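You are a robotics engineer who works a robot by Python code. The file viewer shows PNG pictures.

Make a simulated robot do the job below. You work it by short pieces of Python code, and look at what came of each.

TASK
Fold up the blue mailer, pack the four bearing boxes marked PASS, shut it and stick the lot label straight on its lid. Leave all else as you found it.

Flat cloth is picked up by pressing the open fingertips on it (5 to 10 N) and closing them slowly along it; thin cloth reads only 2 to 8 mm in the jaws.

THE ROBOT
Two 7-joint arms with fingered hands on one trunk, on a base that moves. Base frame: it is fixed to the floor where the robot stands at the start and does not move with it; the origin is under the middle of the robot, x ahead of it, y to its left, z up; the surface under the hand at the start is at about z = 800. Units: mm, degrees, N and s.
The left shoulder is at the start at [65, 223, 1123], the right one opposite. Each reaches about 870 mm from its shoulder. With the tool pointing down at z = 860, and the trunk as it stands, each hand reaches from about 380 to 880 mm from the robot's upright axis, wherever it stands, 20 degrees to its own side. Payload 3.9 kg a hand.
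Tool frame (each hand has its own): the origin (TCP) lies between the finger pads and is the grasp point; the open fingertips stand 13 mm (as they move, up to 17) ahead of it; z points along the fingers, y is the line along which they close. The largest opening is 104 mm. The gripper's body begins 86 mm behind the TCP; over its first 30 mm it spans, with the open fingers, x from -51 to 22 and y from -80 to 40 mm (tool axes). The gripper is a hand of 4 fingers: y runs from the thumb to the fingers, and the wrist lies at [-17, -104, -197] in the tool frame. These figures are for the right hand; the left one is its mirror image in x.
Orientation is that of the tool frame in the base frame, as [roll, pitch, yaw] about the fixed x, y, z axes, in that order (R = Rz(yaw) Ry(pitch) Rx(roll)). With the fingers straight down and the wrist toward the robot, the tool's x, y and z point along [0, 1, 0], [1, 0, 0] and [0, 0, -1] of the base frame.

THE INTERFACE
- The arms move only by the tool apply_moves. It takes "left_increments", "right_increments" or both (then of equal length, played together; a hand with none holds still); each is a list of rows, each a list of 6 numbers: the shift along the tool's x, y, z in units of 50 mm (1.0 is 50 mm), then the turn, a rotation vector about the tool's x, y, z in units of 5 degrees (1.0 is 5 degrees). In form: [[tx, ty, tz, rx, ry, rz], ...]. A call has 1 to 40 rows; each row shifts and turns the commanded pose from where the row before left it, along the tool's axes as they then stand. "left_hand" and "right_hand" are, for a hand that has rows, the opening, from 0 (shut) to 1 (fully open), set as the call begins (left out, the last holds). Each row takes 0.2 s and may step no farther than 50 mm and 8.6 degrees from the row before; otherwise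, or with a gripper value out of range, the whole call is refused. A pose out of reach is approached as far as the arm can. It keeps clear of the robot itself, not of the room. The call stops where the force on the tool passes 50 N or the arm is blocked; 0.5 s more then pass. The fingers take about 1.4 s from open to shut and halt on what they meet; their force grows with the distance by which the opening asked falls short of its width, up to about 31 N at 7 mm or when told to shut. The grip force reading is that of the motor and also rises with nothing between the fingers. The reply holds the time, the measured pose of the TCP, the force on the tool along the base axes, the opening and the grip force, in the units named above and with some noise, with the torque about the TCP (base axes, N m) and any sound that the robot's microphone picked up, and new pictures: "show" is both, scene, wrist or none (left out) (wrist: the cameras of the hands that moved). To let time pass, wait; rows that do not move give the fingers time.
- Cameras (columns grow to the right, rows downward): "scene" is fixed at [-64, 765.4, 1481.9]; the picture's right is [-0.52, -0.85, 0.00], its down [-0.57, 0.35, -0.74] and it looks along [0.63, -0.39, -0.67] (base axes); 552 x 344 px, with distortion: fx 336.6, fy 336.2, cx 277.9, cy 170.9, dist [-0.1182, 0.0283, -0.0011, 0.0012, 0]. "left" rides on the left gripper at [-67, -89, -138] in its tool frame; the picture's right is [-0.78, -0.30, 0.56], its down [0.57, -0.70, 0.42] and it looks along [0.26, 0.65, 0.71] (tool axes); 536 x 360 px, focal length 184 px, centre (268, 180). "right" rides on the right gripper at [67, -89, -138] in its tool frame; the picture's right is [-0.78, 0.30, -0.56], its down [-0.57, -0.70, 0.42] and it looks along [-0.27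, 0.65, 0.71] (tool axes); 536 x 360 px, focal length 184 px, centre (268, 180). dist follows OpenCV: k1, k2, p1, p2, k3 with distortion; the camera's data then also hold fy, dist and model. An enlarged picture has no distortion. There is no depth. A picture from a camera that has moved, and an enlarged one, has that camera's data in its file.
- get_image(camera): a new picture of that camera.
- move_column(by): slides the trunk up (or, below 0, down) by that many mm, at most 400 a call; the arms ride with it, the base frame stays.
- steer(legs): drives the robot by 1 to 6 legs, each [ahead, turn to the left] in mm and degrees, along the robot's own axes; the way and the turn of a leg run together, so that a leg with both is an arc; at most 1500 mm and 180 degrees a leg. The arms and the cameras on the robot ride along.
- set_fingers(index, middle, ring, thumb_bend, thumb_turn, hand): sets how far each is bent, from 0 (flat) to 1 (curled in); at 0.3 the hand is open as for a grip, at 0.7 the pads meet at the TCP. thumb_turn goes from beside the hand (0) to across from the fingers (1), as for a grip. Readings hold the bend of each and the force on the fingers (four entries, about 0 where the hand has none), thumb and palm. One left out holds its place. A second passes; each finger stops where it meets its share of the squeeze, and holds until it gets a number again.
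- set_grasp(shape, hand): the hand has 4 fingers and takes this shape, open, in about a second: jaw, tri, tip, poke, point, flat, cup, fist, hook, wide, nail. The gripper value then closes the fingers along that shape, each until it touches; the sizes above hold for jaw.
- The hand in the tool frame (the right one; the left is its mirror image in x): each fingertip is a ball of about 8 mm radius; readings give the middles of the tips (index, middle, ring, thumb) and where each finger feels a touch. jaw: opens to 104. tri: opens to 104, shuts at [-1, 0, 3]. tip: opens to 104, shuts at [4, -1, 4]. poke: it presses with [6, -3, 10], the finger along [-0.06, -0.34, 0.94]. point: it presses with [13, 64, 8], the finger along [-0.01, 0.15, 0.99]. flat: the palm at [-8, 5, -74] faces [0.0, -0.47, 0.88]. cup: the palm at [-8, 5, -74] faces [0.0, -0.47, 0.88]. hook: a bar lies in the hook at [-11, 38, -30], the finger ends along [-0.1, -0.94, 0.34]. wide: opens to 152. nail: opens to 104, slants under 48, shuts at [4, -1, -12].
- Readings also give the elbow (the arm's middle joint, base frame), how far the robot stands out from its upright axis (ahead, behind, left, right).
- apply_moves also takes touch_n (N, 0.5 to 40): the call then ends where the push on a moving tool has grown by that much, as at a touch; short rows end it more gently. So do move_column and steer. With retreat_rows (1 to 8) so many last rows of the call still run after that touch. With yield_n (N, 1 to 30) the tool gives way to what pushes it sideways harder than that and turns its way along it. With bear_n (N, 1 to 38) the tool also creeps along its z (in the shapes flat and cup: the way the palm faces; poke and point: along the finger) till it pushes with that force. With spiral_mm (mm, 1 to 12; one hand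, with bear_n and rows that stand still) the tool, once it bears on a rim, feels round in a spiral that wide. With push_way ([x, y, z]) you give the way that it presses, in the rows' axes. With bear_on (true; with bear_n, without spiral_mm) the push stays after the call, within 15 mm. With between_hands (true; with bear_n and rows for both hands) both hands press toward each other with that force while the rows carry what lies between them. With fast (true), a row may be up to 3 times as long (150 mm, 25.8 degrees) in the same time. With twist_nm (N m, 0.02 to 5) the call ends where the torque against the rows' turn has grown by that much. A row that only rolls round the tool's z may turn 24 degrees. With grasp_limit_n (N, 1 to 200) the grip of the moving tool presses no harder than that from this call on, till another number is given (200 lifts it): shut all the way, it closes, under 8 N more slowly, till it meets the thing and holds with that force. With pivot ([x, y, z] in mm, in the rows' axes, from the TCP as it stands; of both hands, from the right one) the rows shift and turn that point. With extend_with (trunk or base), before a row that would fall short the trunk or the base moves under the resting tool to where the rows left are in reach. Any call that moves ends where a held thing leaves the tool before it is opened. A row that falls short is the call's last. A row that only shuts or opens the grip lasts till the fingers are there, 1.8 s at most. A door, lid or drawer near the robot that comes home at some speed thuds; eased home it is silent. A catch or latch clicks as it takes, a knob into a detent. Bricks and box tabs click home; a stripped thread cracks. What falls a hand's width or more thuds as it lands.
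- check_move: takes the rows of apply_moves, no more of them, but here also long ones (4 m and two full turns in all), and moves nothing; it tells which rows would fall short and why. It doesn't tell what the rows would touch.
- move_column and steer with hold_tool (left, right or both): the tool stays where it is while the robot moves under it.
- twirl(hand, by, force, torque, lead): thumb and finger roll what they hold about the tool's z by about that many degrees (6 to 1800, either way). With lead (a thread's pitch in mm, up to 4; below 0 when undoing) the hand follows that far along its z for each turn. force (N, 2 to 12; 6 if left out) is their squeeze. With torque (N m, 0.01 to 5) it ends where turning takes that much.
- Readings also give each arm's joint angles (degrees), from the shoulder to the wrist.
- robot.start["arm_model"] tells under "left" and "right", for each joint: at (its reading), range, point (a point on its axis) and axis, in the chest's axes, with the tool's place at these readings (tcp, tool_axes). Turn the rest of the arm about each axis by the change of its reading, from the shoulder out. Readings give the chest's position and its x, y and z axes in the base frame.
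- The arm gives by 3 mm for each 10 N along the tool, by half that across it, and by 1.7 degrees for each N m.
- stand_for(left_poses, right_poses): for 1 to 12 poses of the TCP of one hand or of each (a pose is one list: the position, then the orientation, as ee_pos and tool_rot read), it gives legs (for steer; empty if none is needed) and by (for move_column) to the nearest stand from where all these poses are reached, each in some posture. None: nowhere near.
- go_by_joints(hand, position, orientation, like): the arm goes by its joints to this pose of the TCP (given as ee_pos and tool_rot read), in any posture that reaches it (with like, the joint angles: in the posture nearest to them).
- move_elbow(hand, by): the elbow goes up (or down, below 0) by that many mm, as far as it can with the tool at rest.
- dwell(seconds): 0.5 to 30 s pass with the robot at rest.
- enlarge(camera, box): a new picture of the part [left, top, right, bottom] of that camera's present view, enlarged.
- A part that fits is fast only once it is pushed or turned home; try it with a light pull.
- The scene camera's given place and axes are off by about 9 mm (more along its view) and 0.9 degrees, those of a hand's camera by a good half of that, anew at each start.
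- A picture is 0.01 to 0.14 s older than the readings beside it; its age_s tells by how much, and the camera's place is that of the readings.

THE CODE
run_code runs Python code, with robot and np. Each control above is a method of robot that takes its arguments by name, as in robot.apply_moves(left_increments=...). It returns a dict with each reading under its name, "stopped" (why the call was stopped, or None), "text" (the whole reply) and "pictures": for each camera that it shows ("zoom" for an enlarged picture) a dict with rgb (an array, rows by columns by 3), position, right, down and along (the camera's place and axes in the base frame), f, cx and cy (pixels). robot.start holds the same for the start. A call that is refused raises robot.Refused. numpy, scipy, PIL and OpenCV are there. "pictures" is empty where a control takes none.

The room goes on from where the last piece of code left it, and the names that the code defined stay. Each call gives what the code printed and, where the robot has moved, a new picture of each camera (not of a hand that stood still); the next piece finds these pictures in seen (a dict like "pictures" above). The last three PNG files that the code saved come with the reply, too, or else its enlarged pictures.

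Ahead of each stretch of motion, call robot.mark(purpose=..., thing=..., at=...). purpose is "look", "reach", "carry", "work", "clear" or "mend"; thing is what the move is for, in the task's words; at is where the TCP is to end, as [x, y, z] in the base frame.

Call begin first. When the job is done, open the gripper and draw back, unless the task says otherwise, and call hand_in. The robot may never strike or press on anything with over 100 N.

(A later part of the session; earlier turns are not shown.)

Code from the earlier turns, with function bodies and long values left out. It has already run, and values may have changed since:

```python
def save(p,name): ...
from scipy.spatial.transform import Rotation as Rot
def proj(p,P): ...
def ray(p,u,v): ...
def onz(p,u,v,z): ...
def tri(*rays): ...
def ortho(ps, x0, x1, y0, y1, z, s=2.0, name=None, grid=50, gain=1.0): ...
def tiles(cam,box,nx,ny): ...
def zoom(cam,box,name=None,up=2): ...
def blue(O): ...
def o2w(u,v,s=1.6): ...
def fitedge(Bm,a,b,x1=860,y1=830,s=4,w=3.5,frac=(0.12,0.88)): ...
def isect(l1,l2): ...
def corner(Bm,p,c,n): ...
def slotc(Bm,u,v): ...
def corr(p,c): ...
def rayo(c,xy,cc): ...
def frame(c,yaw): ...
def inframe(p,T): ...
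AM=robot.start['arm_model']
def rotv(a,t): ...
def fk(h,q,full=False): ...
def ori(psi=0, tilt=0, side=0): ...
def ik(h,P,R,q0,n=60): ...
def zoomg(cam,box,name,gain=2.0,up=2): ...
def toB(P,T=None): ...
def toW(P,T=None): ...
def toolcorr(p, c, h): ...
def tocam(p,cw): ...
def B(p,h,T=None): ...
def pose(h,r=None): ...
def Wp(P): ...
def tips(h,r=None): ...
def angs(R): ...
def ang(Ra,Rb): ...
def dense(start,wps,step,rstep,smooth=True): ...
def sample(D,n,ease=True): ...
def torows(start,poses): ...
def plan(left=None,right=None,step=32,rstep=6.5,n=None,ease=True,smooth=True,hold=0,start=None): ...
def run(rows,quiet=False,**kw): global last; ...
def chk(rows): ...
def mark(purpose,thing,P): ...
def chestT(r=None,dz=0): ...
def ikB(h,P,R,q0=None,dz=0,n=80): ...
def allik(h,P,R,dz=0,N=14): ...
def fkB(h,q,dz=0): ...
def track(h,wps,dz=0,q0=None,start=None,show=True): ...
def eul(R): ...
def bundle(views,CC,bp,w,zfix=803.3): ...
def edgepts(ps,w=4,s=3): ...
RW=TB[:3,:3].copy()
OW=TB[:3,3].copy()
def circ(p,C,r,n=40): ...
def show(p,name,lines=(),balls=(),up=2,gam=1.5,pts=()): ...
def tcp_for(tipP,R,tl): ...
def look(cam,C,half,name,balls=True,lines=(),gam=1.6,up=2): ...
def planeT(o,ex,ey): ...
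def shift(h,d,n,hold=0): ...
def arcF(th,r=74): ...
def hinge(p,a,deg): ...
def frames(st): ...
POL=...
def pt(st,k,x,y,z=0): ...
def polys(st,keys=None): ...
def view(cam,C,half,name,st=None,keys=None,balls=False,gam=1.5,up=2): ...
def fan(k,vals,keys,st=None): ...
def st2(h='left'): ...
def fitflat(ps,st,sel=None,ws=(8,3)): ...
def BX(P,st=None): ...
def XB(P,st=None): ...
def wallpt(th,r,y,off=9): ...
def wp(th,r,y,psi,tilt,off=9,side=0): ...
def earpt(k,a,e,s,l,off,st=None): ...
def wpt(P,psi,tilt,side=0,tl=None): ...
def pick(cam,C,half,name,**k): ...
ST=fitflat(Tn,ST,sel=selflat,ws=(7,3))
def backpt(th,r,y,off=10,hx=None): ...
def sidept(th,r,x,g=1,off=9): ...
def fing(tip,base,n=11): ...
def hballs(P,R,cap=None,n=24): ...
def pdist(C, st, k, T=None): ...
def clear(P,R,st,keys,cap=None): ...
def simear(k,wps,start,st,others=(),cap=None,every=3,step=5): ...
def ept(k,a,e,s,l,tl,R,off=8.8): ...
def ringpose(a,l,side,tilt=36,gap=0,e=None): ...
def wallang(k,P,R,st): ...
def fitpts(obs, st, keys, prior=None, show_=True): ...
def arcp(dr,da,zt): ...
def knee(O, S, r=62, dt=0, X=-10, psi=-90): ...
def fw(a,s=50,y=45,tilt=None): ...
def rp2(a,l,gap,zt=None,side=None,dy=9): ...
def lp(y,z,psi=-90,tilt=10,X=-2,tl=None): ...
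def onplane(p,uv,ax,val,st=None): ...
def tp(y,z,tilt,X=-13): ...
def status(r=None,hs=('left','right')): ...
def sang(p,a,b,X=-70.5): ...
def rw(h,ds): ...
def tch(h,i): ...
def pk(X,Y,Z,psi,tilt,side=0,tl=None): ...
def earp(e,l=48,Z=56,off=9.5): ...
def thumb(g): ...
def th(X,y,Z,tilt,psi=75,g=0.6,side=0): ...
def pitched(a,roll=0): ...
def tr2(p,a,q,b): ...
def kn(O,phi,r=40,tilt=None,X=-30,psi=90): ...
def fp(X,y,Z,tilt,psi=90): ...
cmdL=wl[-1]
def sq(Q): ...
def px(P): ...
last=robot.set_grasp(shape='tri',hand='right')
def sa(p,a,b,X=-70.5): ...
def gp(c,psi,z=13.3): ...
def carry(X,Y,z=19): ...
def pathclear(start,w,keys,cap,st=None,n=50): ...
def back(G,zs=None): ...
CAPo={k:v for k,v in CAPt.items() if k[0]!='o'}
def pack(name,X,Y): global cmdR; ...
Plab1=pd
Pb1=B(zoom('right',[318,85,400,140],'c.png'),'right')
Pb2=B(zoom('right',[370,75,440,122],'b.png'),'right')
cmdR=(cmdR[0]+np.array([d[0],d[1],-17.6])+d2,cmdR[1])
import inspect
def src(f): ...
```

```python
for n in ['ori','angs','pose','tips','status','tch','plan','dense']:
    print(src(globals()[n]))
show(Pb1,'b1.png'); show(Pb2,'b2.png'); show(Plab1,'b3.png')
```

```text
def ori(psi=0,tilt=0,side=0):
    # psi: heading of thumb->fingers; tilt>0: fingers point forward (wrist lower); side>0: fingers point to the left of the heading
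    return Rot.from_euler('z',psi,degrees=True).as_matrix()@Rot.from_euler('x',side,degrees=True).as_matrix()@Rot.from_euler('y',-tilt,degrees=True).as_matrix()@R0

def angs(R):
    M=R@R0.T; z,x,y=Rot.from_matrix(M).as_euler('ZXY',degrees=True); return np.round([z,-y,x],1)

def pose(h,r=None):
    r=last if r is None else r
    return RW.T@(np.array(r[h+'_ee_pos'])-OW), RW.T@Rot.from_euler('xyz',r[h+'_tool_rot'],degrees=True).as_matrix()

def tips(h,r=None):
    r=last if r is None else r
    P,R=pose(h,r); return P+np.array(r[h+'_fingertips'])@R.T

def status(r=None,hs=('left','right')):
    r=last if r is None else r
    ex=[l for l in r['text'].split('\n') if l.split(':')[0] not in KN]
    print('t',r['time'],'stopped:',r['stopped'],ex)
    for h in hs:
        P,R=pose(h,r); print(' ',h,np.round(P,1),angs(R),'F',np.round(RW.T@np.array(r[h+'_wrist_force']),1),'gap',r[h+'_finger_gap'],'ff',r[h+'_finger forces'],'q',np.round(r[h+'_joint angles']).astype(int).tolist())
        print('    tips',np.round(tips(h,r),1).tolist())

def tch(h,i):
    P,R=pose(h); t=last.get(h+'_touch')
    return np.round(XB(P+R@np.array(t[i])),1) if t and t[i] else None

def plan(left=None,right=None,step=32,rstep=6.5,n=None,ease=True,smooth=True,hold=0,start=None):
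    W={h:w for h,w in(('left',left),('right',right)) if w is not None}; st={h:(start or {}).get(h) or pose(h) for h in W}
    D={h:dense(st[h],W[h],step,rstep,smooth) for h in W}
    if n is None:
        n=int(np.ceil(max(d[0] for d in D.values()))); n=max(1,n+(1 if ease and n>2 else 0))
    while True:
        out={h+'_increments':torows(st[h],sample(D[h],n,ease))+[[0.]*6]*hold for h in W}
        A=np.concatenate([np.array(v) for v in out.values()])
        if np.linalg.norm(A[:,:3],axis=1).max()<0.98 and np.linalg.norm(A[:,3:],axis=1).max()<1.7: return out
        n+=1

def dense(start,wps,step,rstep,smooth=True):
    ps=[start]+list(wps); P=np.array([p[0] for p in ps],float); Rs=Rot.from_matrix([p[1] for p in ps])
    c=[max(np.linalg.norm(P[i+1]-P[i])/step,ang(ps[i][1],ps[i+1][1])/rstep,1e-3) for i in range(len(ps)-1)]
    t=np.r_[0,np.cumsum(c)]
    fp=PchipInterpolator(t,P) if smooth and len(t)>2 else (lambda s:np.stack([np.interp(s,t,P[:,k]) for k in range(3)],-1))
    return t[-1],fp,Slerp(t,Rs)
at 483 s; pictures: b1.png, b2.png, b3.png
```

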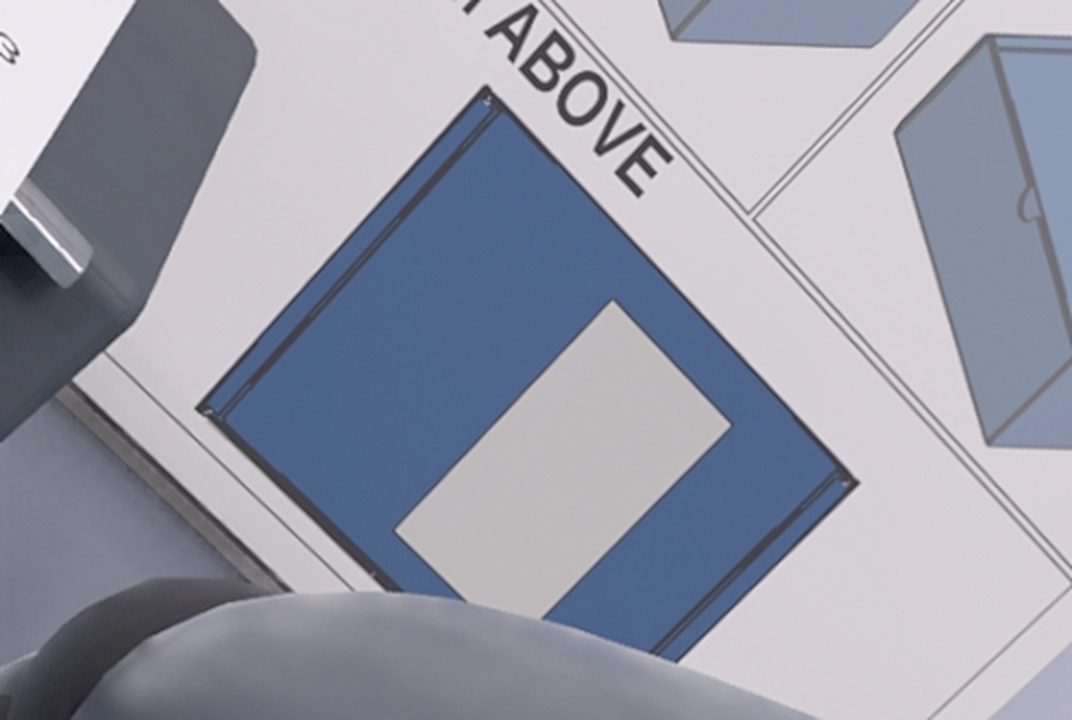

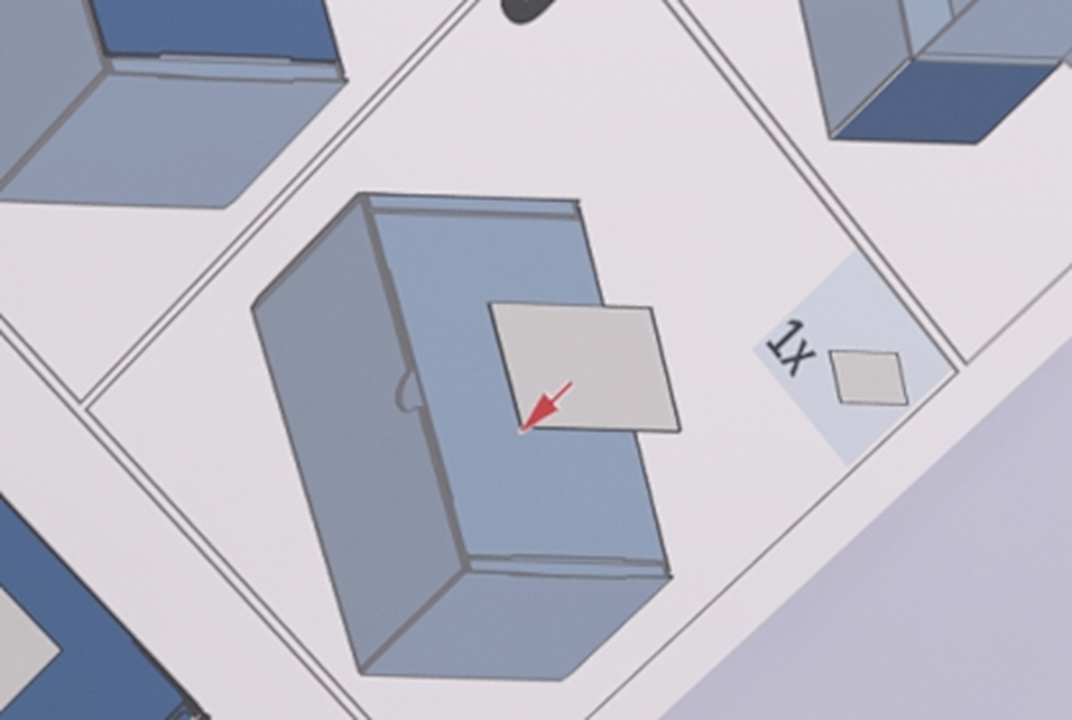

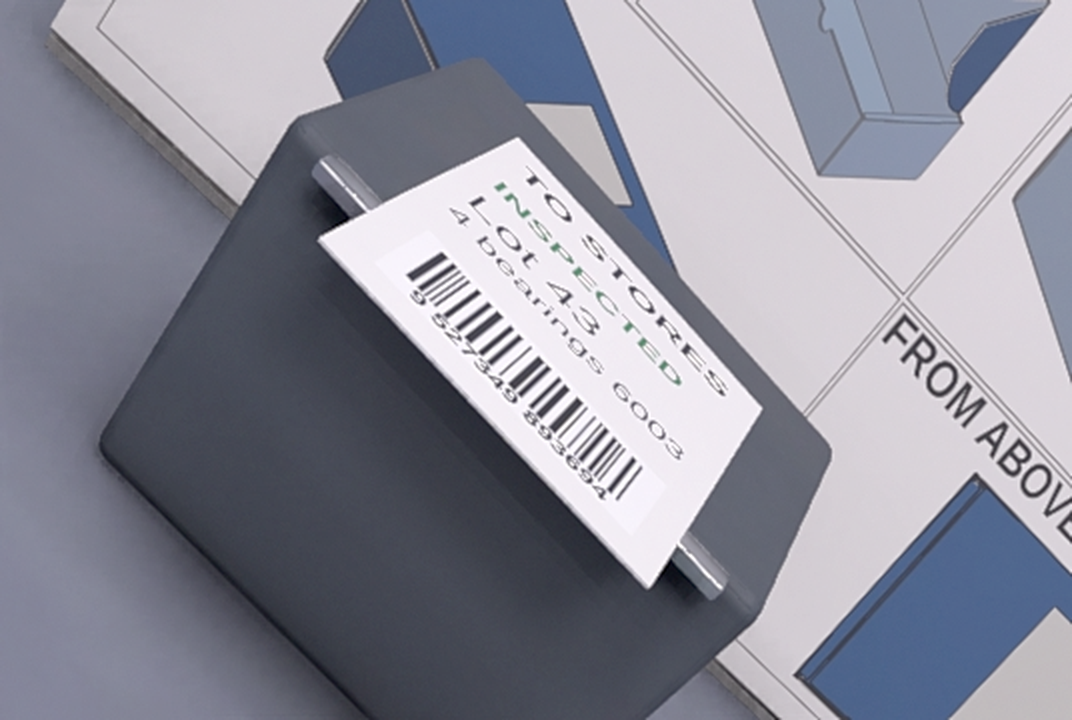

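```python
def stl(theta,D,T=0,Bk=None,st=None):
    st=dict(st or ST); Bk=st['Bk'] if Bk is None else Bk
    st.update(Bk=Bk,Lid=180-Bk-theta,DL=D,DR=D,Tk=T); return st
def Rfl(g,Dh,be,st=None):
    st=st or ST
    a=np.radians(Dh);b=np.radians(be)
    y=np.array([np.cos(a),g*np.sin(a),0]);h=np.array([np.sin(a),-g*np.cos(a),0]);z=np.cos(b)*h-np.sin(b)*np.array([0,0,1.])
    return Rot.from_euler('z',st['yaw'],degrees=True).as_matrix()@np.c_[np.cross(y,z),y,z]
def flp(g,theta,D,Dh,be,Bk=None,u=98,d=50,st=None):
    s=stl(theta,D,Bk=Bk,st=st); R=Rfl(g,Dh,be,s)
    C=pt(s,'DL' if g>0 else 'DR',146.5+u,g*(103.5+d),-0.75)
    return (C-R@np.array([0,0,3.5]),R)
def capg(gv,mir=False):
    # tri hand at opening gv
    yf=8+51*gv; yt=-9-51*gv
    c={'i':((7+5*gv,yf,4),(12,30+28*gv,-38-10*gv),8,10.5),'m':((-11,yf,4),(-11,31+28*gv,-38-10*gv),8,10.5),'mk':((-11,31+28*gv,-38-10*gv),(-11,32,-82),10.5,11),'ik':((12,30+28*gv,-38-10*gv),(12,28,-76),10.5,11),
       't':((0,yt,3),(3,-33-32*gv,-18-10*gv),8,11),'t2':((3,-33-32*gv,-18-10*gv),(6,-48-14*gv,-48),11,14),'t3':((6,-48-14*gv,-48),(10,-42,-85),14,16)}
    for k in ('r','r2','b1','b2','w','cam'): c[k]=CAPo[k]
    if mir: c={k:((-a[0],a[1],a[2]),(-b[0],b[1],b[2]),r0,r1) for k,(a,b,r0,r1) in c.items()}
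    return c
SEQ=[(96,0,5,45,83),(96,30,25,43,83),(95,60,46,40,83),(94,95,66,36,84),(72,96,66,25,87),(48,90,66,12,88)]
for g,h in((-1,'right'),(1,'left')):
    q=last[h+'_joint angles']
    for i,(t_,D_,Dh_,b_,Bk_) in enumerate(SEQ):
        if g<0 and i>=4: b_=35
        P,R=flp(g,t_,D_,Dh_,b_,Bk_)
        q,e,mg,el=ikB(h,P,R,q)
        cl=clear(P,R,stl(t_,D_,Bk=Bk_),['Lid','Tk','F','SL' if g>0 else 'SR'],cap=capg(0,g>0))
        print(h,(t_,D_),np.round(P),angs(R),np.round(q).astype(int).tolist(),round(e,1),round(mg),np.round(el),{k:v[:2] for k,v in cl.items()})
print([ (j['range']) for j in robot.start['arm_model']['right']['joints']] if 'joints' in robot.start['arm_model']['right'] else robot.start['arm_model']['right'])
```

```text
right (96, 0) [  82. -159.  173.] [-7.3 -0.  45. ] [29, -12, 40, 95, -155, 85, 172] 24.0 0 [-331. -163.  167.] {'Lid': (37.6, 'i0'), 'Tk': (54.7, 'i0'), 'F': (170.7, 't23'), 'SR': (95.3, 'm0')}
right (96, 30) [  56. -151.  176.] [-27.3  -0.   47. ] [19, -23, 36, 114, -164, 75, 172] 122.6 0 [-384. -116.  157.] {'Lid': (36.5, 'i0'), 'Tk': (53.5, 'i0'), 'F': (149.0, 't23'), 'SR': (91.1, 'm0')}
right (95, 60) [  36. -131.  177.] [-48.3   0.   50. ] [-2, -23, 16, 127, -164, 54, 172] 246.7 0 [-469. -114.  139.] {'Lid': (35.7, 'i0'), 'Tk': (51.7, 'i0'), 'F': (134.6, 't23'), 'SR': (85.9, 'm0')}
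right (94, 95) [  27. -101.  177.] [-68.3   0.   54. ] [-66, -23, -37, 128, -164, 24, 172] 484.1 0 [-688.  -57.  260.] {'Lid': (34.3, 'i0'), 'Tk': (48.5, 'i1'), 'F': (111.8, 'r0'), 'SR': (81.8, 'm0')}
right (72, 96) [-12. -98. 153.] [-68.3  -0.   55. ] [-66, -23, -36, 126, -161, 16, 172] 407.0 0 [-688.  -57.  260.] {'Lid': (32.6, 'i0'), 'Tk': (46.2, 'i9'), 'F': (75.6, 'r7'), 'SR': (58.5, 'm0')}
right (48, 90) [ -38. -103.  115.] [-68.3  -0.   55. ] [-66, -23, -30, 122, -151, 12, 167] 353.7 0 [-689.  -59.  258.] {'Lid': (32.7, 'i2'), 'Tk': (44.0, 'i15'), 'F': (37.9, 'r6'), 'SR': (20.2, 'm0')}
left (96, 0) [ 94. 154. 173.] [  2.7   0.  -45. ] [26, 49, -26, 104, 63, -47, 52] 0.0 40 [-342.  425.  250.] {'Lid': (37.6, 'i0'), 'Tk': (54.7, 'i0'), 'F': (170.7, 't23'), 'SL': (95.3, 'm0')}
left (96, 30) [ 68. 148. 176.] [ 22.7  -0.  -47. ] [14, 39, -22, 116, 26, -54, 82] 0.0 28 [-389.  395.  193.] {'Lid': (36.5, 'i0'), 'Tk': (53.5, 'i0'), 'F': (149.0, 't23'), 'SL': (91.1, 'm0')}
left (95, 60) [ 47. 130. 177.] [ 43.7   0.  -50. ] [6, 16, -24, 119, -11, -66, 95] 0.0 25 [-426.  292.  133.] {'Lid': (35.7, 'i0'), 'Tk': (51.7, 'i0'), 'F': (134.6, 't23'), 'SL': (85.9, 'm0')}
left (94, 95) [ 35. 101. 177.] [ 63.7   0.  -54. ] [5, 3, -32, 112, -41, -73, 116] 0.0 26 [-435.  224.  124.] {'Lid': (34.3, 'i0'), 'Tk': (48.5, 'i1'), 'F': (111.8, 'r0'), 'SL': (81.8, 'm0')}
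left (72, 96) [ -4. 101. 153.] [ 63.7  -0.  -65. ] [-10, 2, -34, 114, -56, -54, 130] 0.0 25 [-517.  222.  120.] {'Lid': (33.3, 'i0'), 'Tk': (48.4, 'i4'), 'F': (65.6, 'r4'), 'SL': (57.6, 'm0')}
left (48, 90) [-30. 108. 113.] [ 63.7  -0.  -78. ] [-20, 6, -31, 106, -82, -37, 166] 0.0 6 [-565.  241.  129.] {'Lid': (33.8, 'i0'), 'Tk': (50.7, 'i5'), 'F': (15.8, 'r2'), 'SL': (15.0, 'r4')}
{'at': [90.67, 39.21, -65.55, 97.92, -117.91, 88.94, -104.09], 'range': [[-66.0, 170.0], [-23.0, 147.0], [-147.0, 147.0], [2.0, 144.0], [-164.0, 164.0], [-115.0, 115.0], [-172.0, 172.0]], 'point': [[69.8, -153.7, 0.1], [90.4, -217.1, 19.9], [170.8, -247.9, 30.4], [368.4, -292.1, 59.5], [419.6, -192.9, 78.0], [419.5, 46.8, 72.7], [452.6, 46.8, 28.7]], 'axis': [[0.0, -0.9554, 0.2954], [0.0119, -0.2954, -0.9553], [0.9269, -0.3551, 0.1213], [-0.166, -0.0982, 0.9812], [0.2055, 0.9697, 0.1319], [-0.7746, 0.2435, -0.5838], [0.6019, 0.0002, -0.7986]], 'slides': [False, False, False, False, False, False, False], 'tcp': [524.0, 63.6, -123.9], 'tool_axes': [[0.0, 1.0, 0.0002], [1.0, 0.0, 0.0001], [0.0001, 0.0002, -1.0]]}
at 483 s; pictures: none, as the robot has not moved
```

```python
for g,h in((-1,'right'),(1,'left')):
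    for s in [(96,0,5,45,83),(94,95,66,36,84),(48,90,66,12 if g>0 else 35,88)]:
        print(h,s); allik(h,*flp(g,*s),N=20)
```

```text
right (96, 0, 5, 45, 83)
   [18, 35, -12, 108, 50, -59, 50] 36 [-367. -373.  192.]
   [25, 57, -30, 109, 57, -41, 65] 35 [-359. -444.  272.]
   [48, 76, -66, 110, 54, -19, 88] 34 [-334. -471.  384.]
   [31, 62, -34, 89, -92, 34, -145] 26 [-344. -454.  305.]
   [110, 65, -135, 91, -130, -10, -56] 11 [-265. -389.  544.]
   [112, 66, -136, 107, 139, 11, 35] 11 [-269. -389.  550.]
right (94, 95, 66, 36, 84)
   [109, 43, -118, 114, -139, 80, 18] 24 [-207. -287.  540.]
   [4, 1, -33, 111, -46, -76, 118] 24 [-440. -209.  123.]
   [1, -3, -16, 126, 144, 74, -84] 18 [-454. -197.  122.]
   [102, 49, -128, 126, 25, -85, -150] 17 [-211. -328.  507.]
right (48, 90, 66, 35, 88)
   [-13, 3, -38, 114, -57, -65, 127] 26 [-532. -216.  122.]
   [112, 25, -130, 117, -137, 82, 42] 16 [-193. -199.  529.]
   [-14, 4, -24, 131, 139, 67, -73] 13 [-534. -229.  123.]
left (96, 0, 5, 45, 83)
   [24, 43, -20, 103, 60, -52, 49] 40 [-345.  405.  226.]
   [103, 68, -126, 104, 124, 5, 43] 21 [-267.  409.  523.]
   [34, 57, -34, 83, -87, 38, -155] 16 [-327.  444.  293.]
   [110, 60, -136, 86, -135, -16, -50] 10 [-248.  375.  543.]
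   [105, -19, 127, 88, -35, -81, -42] 3 [-225.   59.  432.]
left (94, 95, 66, 36, 84)
   [5, 3, -32, 112, -41, -73, 116] 25 [-435.  224.  124.]
   [108, 45, -117, 114, -144, 76, 14] 20 [-210.  307.  535.]
   [102, 50, -129, 125, 20, -80, -153] 18 [-214.  342.  506.]
   [2, -2, -14, 124, 150, 71, -88] 14 [-449.  208.  122.]
left (48, 90, 66, 12, 88)
   [52, 51, -106, 114, -31, -96, -151] 19 [-276.  404.  300.]
   [-14, 19, -30, 126, 127, 49, -36] 17 [-538.  306.  134.]
   [-20, 6, -31, 106, -82, -37, 166] 5 [-565.  241.  129.]
   [110, 3, -144, 110, -144, 93, 75] 3 [-201.  112.  478.]
at 483 s; pictures: none, as the robot has not moved
```

```python
P0,R0_=cmdR
Pl_=P0+np.array([-6,0,100.])
qa,e,mg,el=ikB('right',Pl_,R0_); print(np.round(qa),e,mg)
Pg,Rg=flp(-1,96,0,5,45,83)
Ppre=Pg-Rg[:,2]*55
qb,e,mg,el=ikB('right',Ppre,Rg,[18,35,-12,108,50,-59,50]); print(np.round(qb),e,mg,Ppre)
for s in np.linspace(0,1,11):
    q=qa+(qb-qa)*s; P,R,pts_=fkB('right',q)
    cl=clear(P,R,ST,['Lid','Tk','F','SR','DR'],cap=capg(0.5))
    print(round(s,1),np.round(P),angs(R),np.round(R[:,2],2),{k:v[0] for k,v in cl.items()},np.round(pts_[3]),np.round(pts_[5]))
```

```text
[ 50.  48. -54.  88. -84.  62. 128.] 0.005662069662404692 43.57377966620368
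[ 19.  46. -11. 110.  60. -57.  52.] 0.0005400880023332697 34.0391918626117 [  76.95005852 -197.51731258  211.87936103]
0.0 [-45. -23. 113.] [87.7  0.   0. ] [-0. -0. -1.] {'Lid': 86.3, 'Tk': 84.5, 'F': 34.5, 'SR': 51.2, 'DR': 94.4} [-260. -384.  307.] [ -33. -128.  310.]
0.1 [-29.  25. 181.] [84.7 20.2 -1.9] [ 0.06  0.34 -0.94] {'Lid': 81.5, 'Tk': 81.2, 'F': 94.9, 'SR': 123.6, 'DR': 109.2} [-269. -388.  297.] [ -33. -141.  330.]
0.2 [  0.  42. 256.] [77.3 38.2 -1.9] [ 0.16  0.6  -0.79] {'Lid': 90.6, 'Tk': 64.9, 'F': 165.6, 'SR': 183.7, 'DR': 126.1} [-278. -391.  288.] [ -31. -160.  346.]
0.3 [ 39.  28. 323.] [67.2 52.7  1.8] [ 0.29  0.74 -0.61] {'Lid': 92.6, 'Tk': 61.5, 'F': 232.3, 'SR': 229.8, 'DR': 133.7} [-287. -395.  279.] [ -29. -182.  358.]
0.4 [ 83. -12. 369.] [56.3 62.1  9.1] [ 0.43  0.78 -0.46] {'Lid': 117.2, 'Tk': 54.6, 'F': 263.4, 'SR': 256.3, 'DR': 137.2} [-298. -399.  270.] [ -27. -207.  366.]
0.5 [122. -66. 387.] [45.3 65.4 18.8] [ 0.54  0.74 -0.39] {'Lid': 129.6, 'Tk': 63.3, 'F': 275.1, 'SR': 267.6, 'DR': 137.5} [-308. -402.  262.] [ -26. -232.  369.]
0.6 [ 151. -121.  376.] [33.8 62.  28.9] [ 0.61  0.68 -0.41] {'Lid': 126.3, 'Tk': 69.8, 'F': 284.3, 'SR': 266.1, 'DR': 132.7} [-320. -406.  255.] [ -26. -257.  367.]
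0.7 [ 163. -166.  341.] [21.3 51.7 37.4] [ 0.59  0.64 -0.49] {'Lid': 116.1, 'Tk': 75.5, 'F': 291.1, 'SR': 247.8, 'DR': 121.1} [-332. -409.  248.] [ -28. -281.  363.]
0.8 [ 154. -194.  295.] [ 8.5 35.7 42.7] [ 0.5   0.63 -0.6 ] {'Lid': 97.8, 'Tk': 80.0, 'F': 283.3, 'SR': 214.9, 'DR': 92.3} [-344. -412.  241.] [ -32. -302.  356.]
0.9 [ 125. -203.  248.] [-2.  17.4 44.7] [ 0.32  0.66 -0.68] {'Lid': 81.3, 'Tk': 82.2, 'F': 244.8, 'SR': 175.1, 'DR': 50.6} [-357. -415.  235.] [ -38. -320.  347.]
1.0 [  77. -198.  212.] [-7.3 -0.  45. ] [ 0.09  0.7  -0.71] {'Lid': 80.0, 'Tk': 84.4, 'F': 194.0, 'SR': 146.1, 'DR': 38.1} [-370. -418.  230.] [ -46. -334.  339.]
at 483 s; pictures: none, as the robot has not moved
```

```python
def ik0(h,P,R,q0,n=60):
    # plain nearest IK (no null-space drift)
    c,A=chestT(); Pc_=A.T@(RW@np.asarray(P,float)+OW-c); Rc_=A.T@RW@R
    rg=np.array(AM[h]['range']);q=np.array(q0,float)
    for it in range(n):
        p,r,pts,axs=fk(h,q,True)
        e=np.concatenate([(Pc_-p)/300,Rot.from_matrix(Rc_@r.T).as_rotvec()])
        J=np.concatenate([np.cross(axs,p-pts).T/300,axs.T]); dq=J.T@np.linalg.solve(J@J.T+1e-5*np.eye(6),e)
        dq*=min(1,0.2/max(1e-9,np.abs(dq).max())); q=np.clip(q+np.degrees(dq),rg[:,0],rg[:,1])
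    p,r=fk(h,q,True)[:2]
    return q,np.linalg.norm(Pc_-p)
for Ps,Rs in [(Pl_,R0_),(np.array([-60,-70,150.]),ori(60,15)),(np.array([-50,-110,160.]),ori(45,20,15))]:
  qa,e,mg,el=ikB('right',Ps,Rs,[50,48,-54,88,-84,62,128]); print('start',np.round(qa),round(mg))
  for q0 in ([19,46,-11,110,60,-57,52],[25,62,-30,109,62,-41,65],[48,80,-60,110,65,-22,80],[70,85,-85,110,70,-10,85]):
    qb,e=ik0('right',Ppre,Rg,q0)
    Ps_=np.array([fkB('right',qa+(qb-qa)*s)[0] for s in np.linspace(0,1,21)])
    d=(Ps_[-1]-Ps_[0]);L=np.linalg.norm(d);d/=L; t=np.clip((Ps_-Ps_[0])@d,0,L); dev=np.linalg.norm(Ps_-Ps_[0]-t[:,None]*d,axis=1).max()
    cm=min(min(v[0] for v in clear(*fkB('right',qa+(qb-qa)*s)[:2],ST,['Lid','Tk','F','SR','DR'],cap=capg(0.5)).values()) for s in np.linspace(0,1,15))
    print('   ',np.round(qb),round(e,1),'dev',round(dev),'len',round(np.linalg.norm(np.diff(Ps_,axis=0),axis=1).sum()),'clear',cm,np.round(Ps_[10]))
```

```text
start [ 60.  53. -69.  88. -73.  53. 126.] 46
    [ 19.  47. -11. 110.  60. -57.  52.] 0.0 dev 232 len 658 clear 34.5 [125. -42. 367.]
    [ 25.  66. -26. 111.  69. -41.  61.] 0.0 dev 191 len 562 clear 20.8 [103. -54. 335.]
    [ 49.  83. -61. 113.  73. -21.  73.] 0.0 dev 159 len 464 clear 16.6 [ 63. -41. 301.]
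    [ 69.  87. -87. 113.  69. -11.  82.] 0.0 dev 143 len 420 clear 4.1 [ 35. -25. 276.]
start [ 50.  76. -67. 111. -75.  24. 148.] 24
    [ 19.  47. -11. 110.  60. -57.  52.] 0.0 dev 192 len 549 clear 38.1 [107. -98. 361.]
    [ 25.  66. -26. 111.  69. -41.  61.] 0.0 dev 149 len 450 clear 34.3 [  87. -106.  324.]
    [ 49.  83. -61. 113.  73. -21.  73.] 0.0 dev 114 len 350 clear 11.7 [ 52. -97. 286.]
    [ 69.  87. -87. 113.  69. -11.  82.] 0.0 dev 98 len 311 clear 1.9 [ 29. -83. 263.]
start [ 53.  86. -82. 117. -28.   8. 119.] 27
    [ 19.  47. -11. 110.  60. -57.  52.] 0.0 dev 104 len 318 clear -8.7 [ 101. -119.  269.]
    [ 25.  66. -26. 111.  69. -41.  61.] 0.0 dev 62 len 247 clear 2.7 [  84. -147.  242.]
    [ 49.  83. -61. 113.  73. -21.  73.] 0.0 dev 33 len 192 clear 18.8 [  58. -160.  223.]
    [ 69.  87. -87. 113.  69. -11.  82.] 0.0 dev 26 len 176 clear 13.5 [  42. -152.  213.]
at 483 s; pictures: none, as the robot has not moved
```

```python
def cm_(rows):
    t=robot.check_move(**rows)['text'].split('\n'); return t[0]
SEQR=[(96,0,5,45,83),(96,30,25,43,83),(95,60,46,40,83),(94,95,66,36,84),(72,96,66,35,87),(48,90,66,35,88)]
wR=[flp(-1,*s) for s in SEQR]
for mids in ([(np.array([-50,-110,165.]),ori(45,20,15))],[(np.array([-50,-100,175.]),ori(50,30,15))],[(np.array([-40,-90,190.]),ori(55,45,10)),(np.array([20,-150,230.]),ori(20,30,40))]):
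    w=[(Pl_,R0_)]+mids+[(Ppre,Rg)]+wR
    rows=plan(right=w,start={'right':cmdR},step=45,rstep=8.0,ease=False,smooth=False)
    print(len(rows['right_increments']))
    if len(rows['right_increments'])>40:
        # long rows
        rows={'right_increments':torows(cmdR,sample(dense(cmdR,w,45,8,False),40,False))}
    print(cm_(rows))
print(robot.check_move(**rows).keys())
```

```text
27
every row is in reach
27
every row is in reach
29
every row is in reach
dict_keys(['stopped', 'text', 'every row is in reach', 'right fingertips at the last pose, as now bent (base frame)', 'pictures'])
at 483 s; pictures: scene
```

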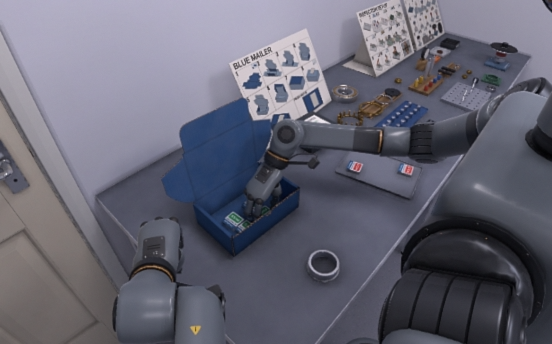

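```python
Pl_=cmdR[0]+np.array([-3,0,100.])
mark('clear','fourth PASS bearing box',Pl_)
rows=plan(right=[(cmdR[0]+np.array([0,0,25.]),cmdR[1]),(Pl_,cmdR[1])],start={'right':cmdR},step=22)
rows['right_increments']=[[0.]*6]*3+rows['right_increments']
run(rows,right_hand=0.48); cmdR=(Pl_,cmdR[1])
p=view('scene',np.array([20,0,60.]),170,'s1.png',st=ST,keys=['F','Lid','DL','DR','Tk'])
p2=look('right',np.array([0,0,20.]),110,'s2.png',balls=False)
```

```text
t 485.6 stopped: None []
  right [-42.1 -22.7 111.9] [88.2 -0.2 -0.2] F [-0.5  0.5 -0.2] gap 50.1 ff [0.0, 0.1, 0.1, 0.0, 0.0, 0.0] q [37, 34, -31, 86, -103, 78, 127]
    tips [[-51.4, 10.6, 108.1], [-30.2, 10.1, 107.6], [-12.4, -30.3, 166.3], [-42.6, -57.2, 108.9]]
at 486 s; pictures: scene, right, s1.png, s2.png
```

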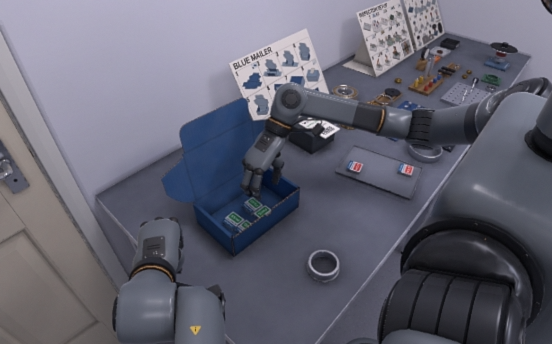

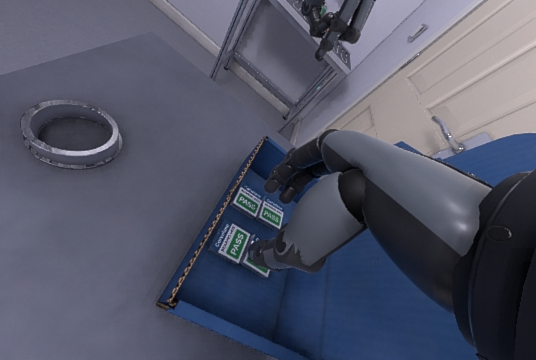

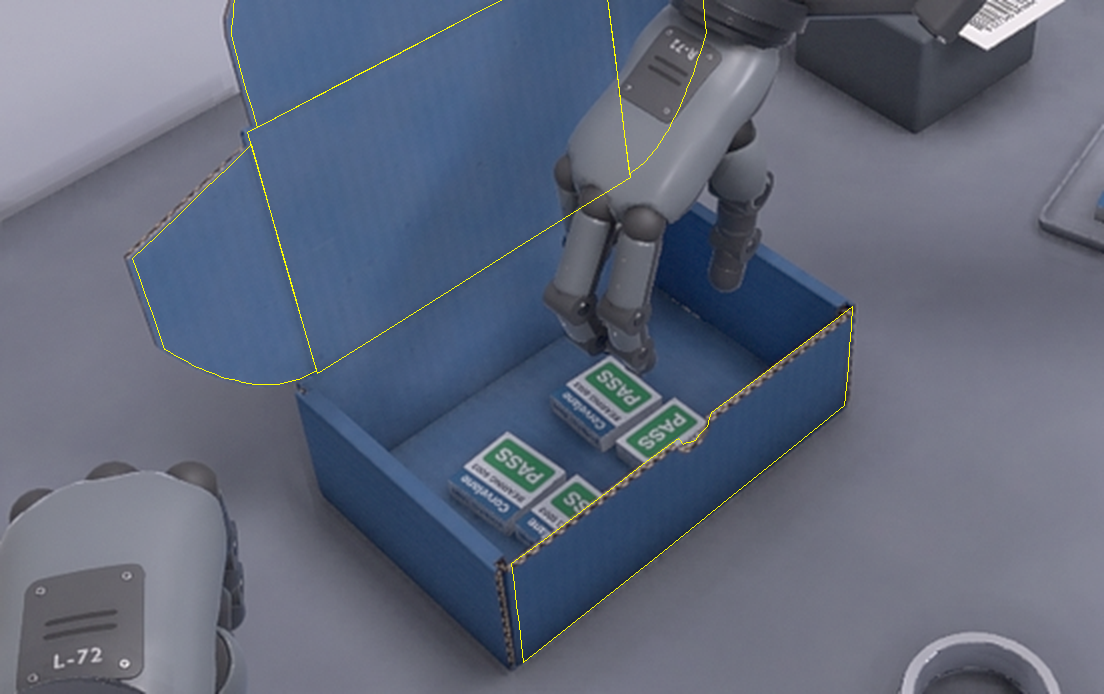

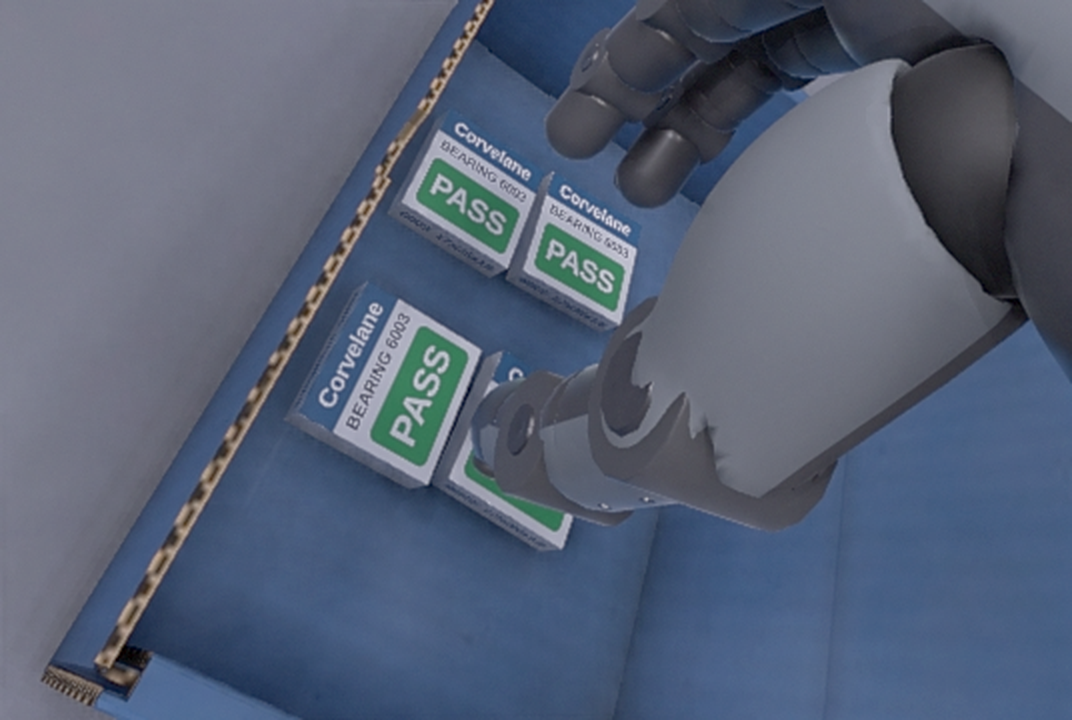

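```python
ST['y']=2.5
PgR,RgR=flp(-1,96,0,5,45,83); PgL,RgL=flp(1,96,0,5,45,83)
preR=(PgR-RgR[:,2]*50,RgR); preL=(PgL-RgL[:,2]*50,RgL)
wR0=[(np.array([-45,-100,175.]),ori(50,28,15)),preR]
wL0=[preL]
K=['Lid','Tk','F','SR','DR','SL','DL']
print(pathclear(cmdR,wR0,K,capg(0.48))); print(pathclear(cmdL,wL0,K,capg(1.0,True)))
rows=plan(right=wR0,left=wL0,start={'right':cmdR,'left':cmdL},step=35,rstep=7)
print(len(rows['right_increments']),cm_(rows))
SEQL=[(96,0,5,45,83),(96,30,25,43,83),(95,60,46,40,83),(94,95,66,36,84),(72,96,66,25,87),(48,90,66,14,88)]
rows2=plan(right=wR0+[flp(-1,*s) for s in SEQR],left=wL0+[flp(1,*s) for s in SEQL],start={'right':cmdR,'left':cmdL},n=38,ease=False,smooth=False)
print(len(rows2['right_increments']),cm_(rows2))
```

```text
{'Lid': (48.8, 'i0', 42), 'Tk': (53.1, 'i0', 41), 'F': (40.6, 'i0', 0), 'SR': (49.3, 't0', 3), 'DR': (9.3, 'm0', 44), 'SL': (104.6, 'i0', 0), 'DL': (132.3, 'r23', 0)}
{'Lid': (79.1, 'i0', 36), 'Tk': (83.7, 'i0', 37), 'F': (142.8, 't0', 24), 'SR': (313.0, 't0', 49), 'DR': (285.7, 'i0', 43), 'SL': (135.4, 't0', 34), 'DL': (28.7, 'i0', 34)}
17 every row is in reach
38 every row is in reach
at 486 s; pictures: scene
```

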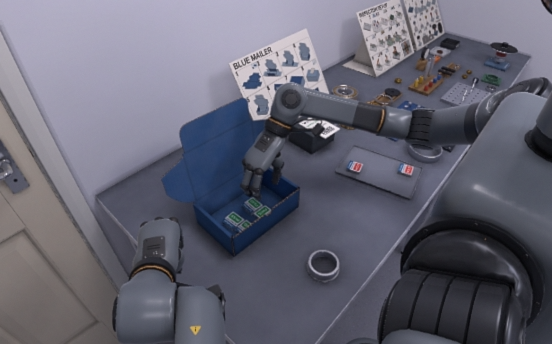

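```python
preR=(PgR-RgR[:,2]*55,RgR); preL=(PgL-RgL[:,2]*55,RgL)
wR0=[(np.array([-42,-125,185.]),ori(48,26,18)),preR]; wL0=[preL]
c=pathclear(cmdR,wR0,K,capg(0.45)); print(c)
rows=plan(right=wR0,left=wL0,start={'right':cmdR,'left':cmdL},step=32,rstep=6.5)
rows2=plan(right=wR0+[flp(-1,*s) for s in SEQR],left=wL0+[flp(1,*s) for s in SEQL],start={'right':cmdR,'left':cmdL},n=39,ease=False,smooth=False)
a,b=cm_(rows),cm_(rows2); print(a,b)
if min(v[0] for v in c.values())>15 and a.startswith('every') and b.startswith('every'):
    mark('reach','dust flaps of the blue mailer',preL[0])
    last=robot.set_grasp(shape='tri',hand='left')
    mark('reach','dust flaps of the blue mailer',preR[0])
    run(rows,right_hand=0.4,left_hand=0.4); cmdR,cmdL=preR,preL
    p=view('scene',np.array([70,0,150.]),230,'s1.png',st=ST,keys=['F','Lid','DL','DR','Tk'])
    pR=view('right',PgR+np.array([0,20,-10.]),110,'s2.png',st=ST,keys=['Lid','DR','Tk','Bk'])
    pL=view('left',PgL+np.array([0,-20,-10.]),110,'s3.png',st=ST,keys=['Lid','DL','Tk','Bk'])
```

```text
{'Lid': (60.7, 'i0', 42), 'Tk': (65.1, 'i0', 42), 'F': (41.6, 'i0', 0), 'SR': (48.6, 't0', 3), 'DR': (19.3, 'm0', 44), 'SL': (107.6, 'i0', 0), 'DL': (133.0, 'r223', 0)}
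every row is in reach every row is in reach
t 490.9 stopped: None []
  left [ 94.4 193.8 212.4] [  2.5   0.2 -45. ] F [-0.5 -0.2 -0.3] gap 40.9 ff [0.0, 0.1, 0.0, 0.1, 0.0, 0.0] q [28, 57, -22, 104, 73, -48, 49]
    tips [[123.5, 186.1, 216.0], [123.0, 200.0, 201.3], [85.3, 252.7, 230.0], [65.2, 190.8, 210.0]]
  right [  78.6 -193.4  210.7] [-7.  -0.1 45. ] F [ 0.6 -1.1  0.3] gap 40.3 ff [0.0, 0.0, 0.0, 0.1, 0.1, 0.1] q [37, -13, 50, 98, -160, 95, 173]
    tips [[107.8, -188.1, 215.1], [105.5, -201.5, 200.4], [64.5, -251.9, 227.7], [49.4, -187.5, 208.4]]
at 491 s; pictures: scene, right, left, s1.png, s2.png, s3.png
```

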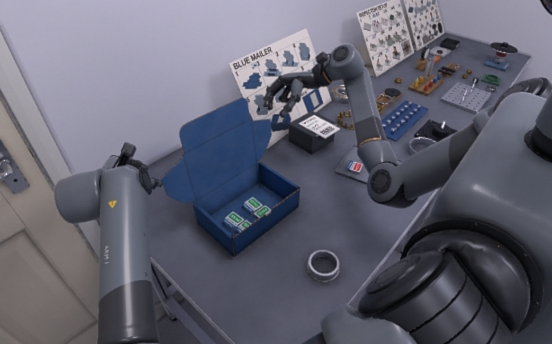

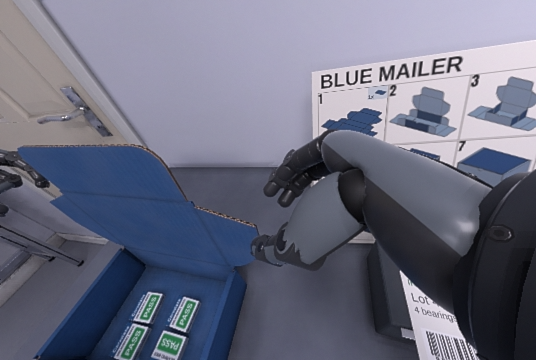

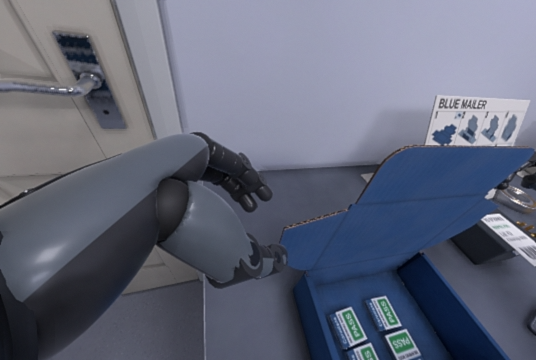

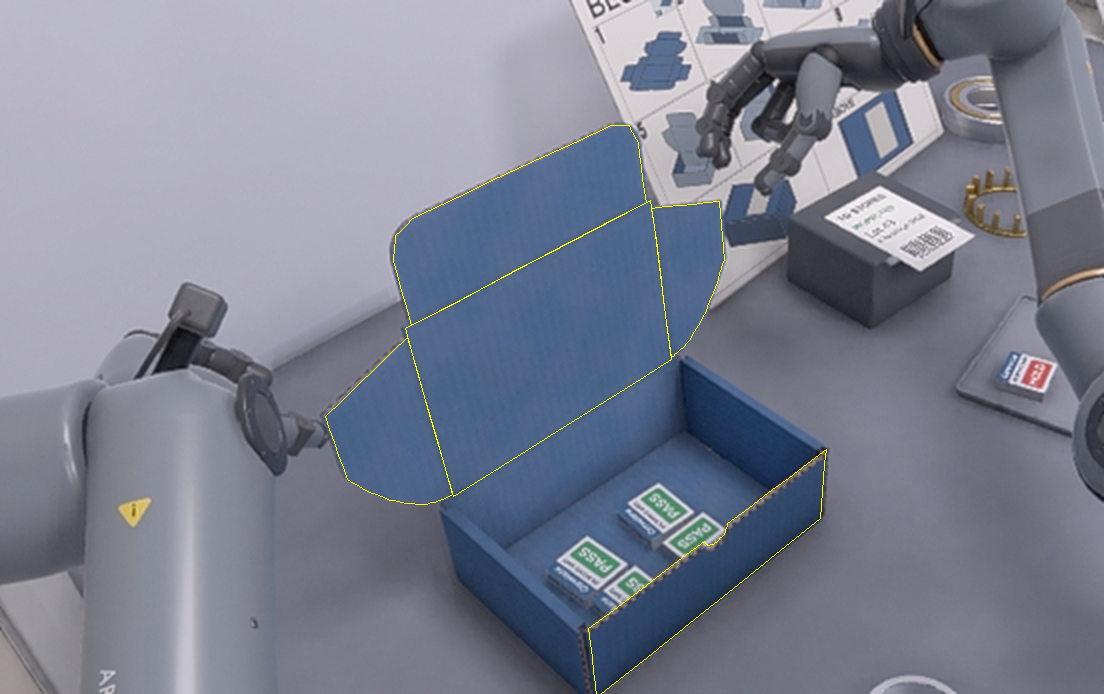

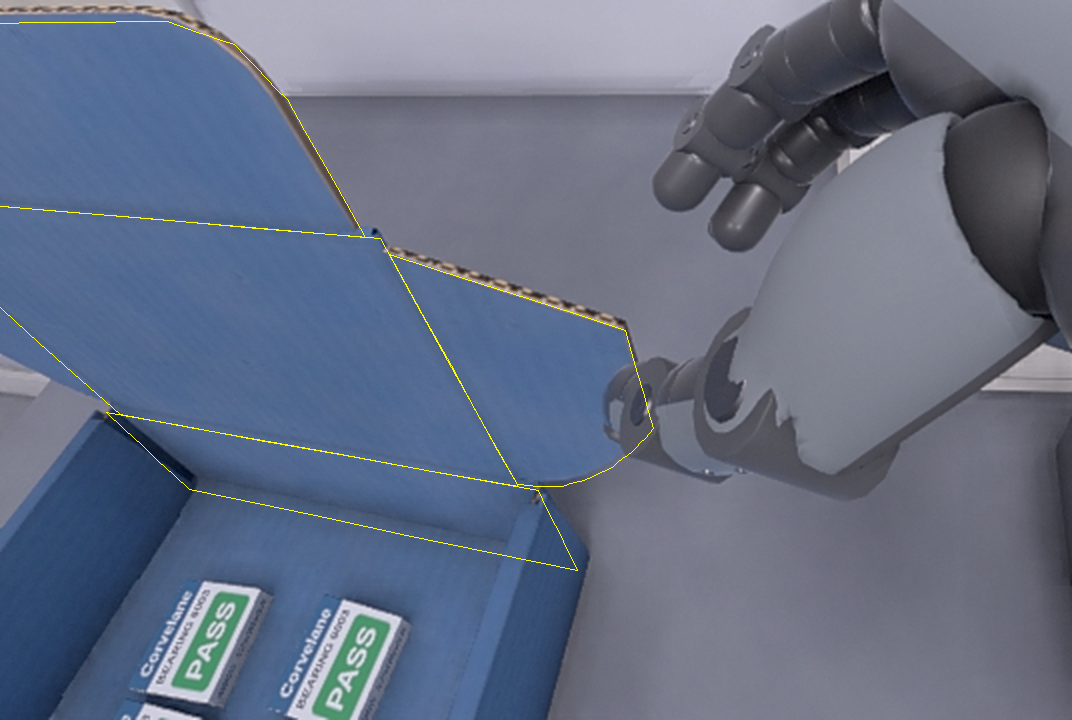

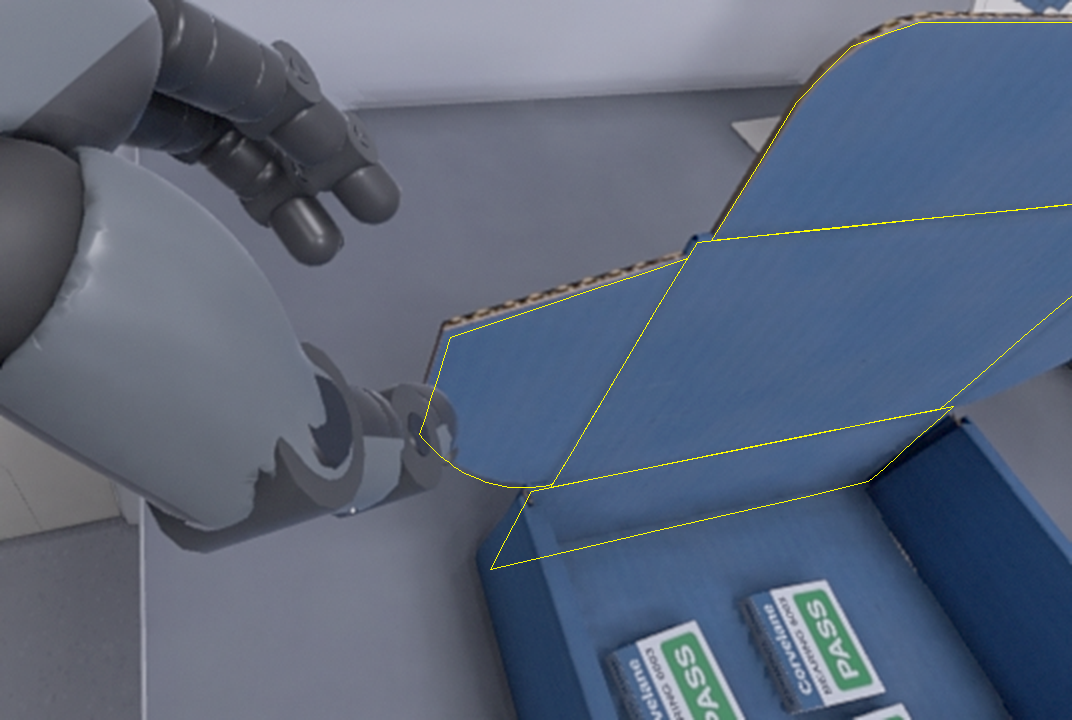

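```python
rows2=plan(right=[flp(-1,*s) for s in SEQR],start={'right':cmdR},step=20,rstep=6,ease=False,smooth=False)
print(len(rows2['right_increments']),robot.check_move(**rows2)['text'][:900])
rows2=plan(left=[flp(1,*s) for s in SEQL],start={'left':cmdL},step=20,rstep=6,ease=False,smooth=False)
print(len(rows2['left_increments']),robot.check_move(**rows2)['text'][:300])
qa=np.array(last['right_joint angles'])
for q0 in ([19,46,-11,110,60,-57,52],[25,62,-30,109,62,-41,65],[48,80,-60,110,65,-22,80],[70,85,-85,110,70,-10,85]):
    qb,e=ik0('right',*preR,q0)
    Ps_=np.array([fkB('right',qa+(qb-qa)*s)[0] for s in np.linspace(0,1,11)])
    cm=[min(v[0] for v in clear(*fkB('right',qa+(qb-qa)*s)[:2],ST,['Lid','Tk','F','SR','DR'],cap=capg(0.4)).values()) for s in np.linspace(0,1,11)]
    print(np.round(qb),cm); print(np.round(Ps_).astype(int).tolist())
```

```text
18 right hand would fall short: row 1, 2, 3, 4, 5, 6, 7, 8, 9, 10, 11, 12, 13, 14 (row 1: the arm would meet the robot's body; short by 7.0 mm and 0.0 degrees; another posture of the arm reaches the last pose; with extend_with the robot looks for a place from which the rows are in reach)
right fingertips at the last pose, as now bent (base frame): [[510.0, 405.0, 923.0], [501.0, 398.0, 907.0], [434.0, 387.0, 925.0], [468.0, 446.0, 916.0]]
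18 every row is in reach
left fingertips at the last pose, as now bent (base frame): [[438.0, 650.0, 925.0], [433.0, 650.0, 906.0], [368.0, 623.0, 901.0], [426.0, 592.0, 917.0]]
[ 19.  47. -11. 110.  60. -57.  52.] [33.4, 102.2, 162.2, 239.3, 300.0, 325.8, 320.6, 301.2, 228.9, 136.7, 34.9]
[[78, -194, 212], [102, -207, 317], [93, -218, 422], [64, -235, 511], [38, -265, 573], [35, -300, 601], [63, -326, 590], [111, -327, 539], [148, -297, 447], [142, -247, 328], [77, -196, 212]]
[ 25.  66. -26. 111.  68. -41.  61.] [33.4, 103.5, 165.0, 241.7, 298.9, 330.1, 319.2, 286.0, 205.7, 103.9, 34.9]
[[78, -194, 212], [98, -202, 328], [81, -197, 439], [43, -192, 529], [9, -196, 592], [2, -209, 627], [30, -220, 627], [83, -219, 582], [129, -208, 486], [134, -197, 352], [77, -196, 212]]
[ 49.  83. -61. 113.  73. -21.  74.] [33.4, 96.8, 176.9, 257.6, 312.6, 312.6, 289.7, 254.9, 179.6, 56.3, 34.9]
[[78, -194, 212], [95, -175, 357], [61, -133, 477], [2, -90, 558], [-51, -59, 607], [-71, -42, 630], [-49, -32, 626], [9, -30, 582], [74, -51, 487], [107, -108, 352], [77, -196, 212]]
[ 69.  87. -87. 113.  69. -11.  83.] [33.4, 95.2, 193.0, 279.3, 322.3, 310.6, 280.2, 235.8, 169.9, 49.6, 34.9]
[[78, -194, 212], [93, -151, 375], [46, -83, 498], [-30, -18, 568], [-97, 28, 596], [-129, 54, 602], [-111, 70, 588], [-51, 68, 542], [29, 28, 455], [85, -65, 337], [77, -196, 212]]
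at 491 s; pictures: scene
```

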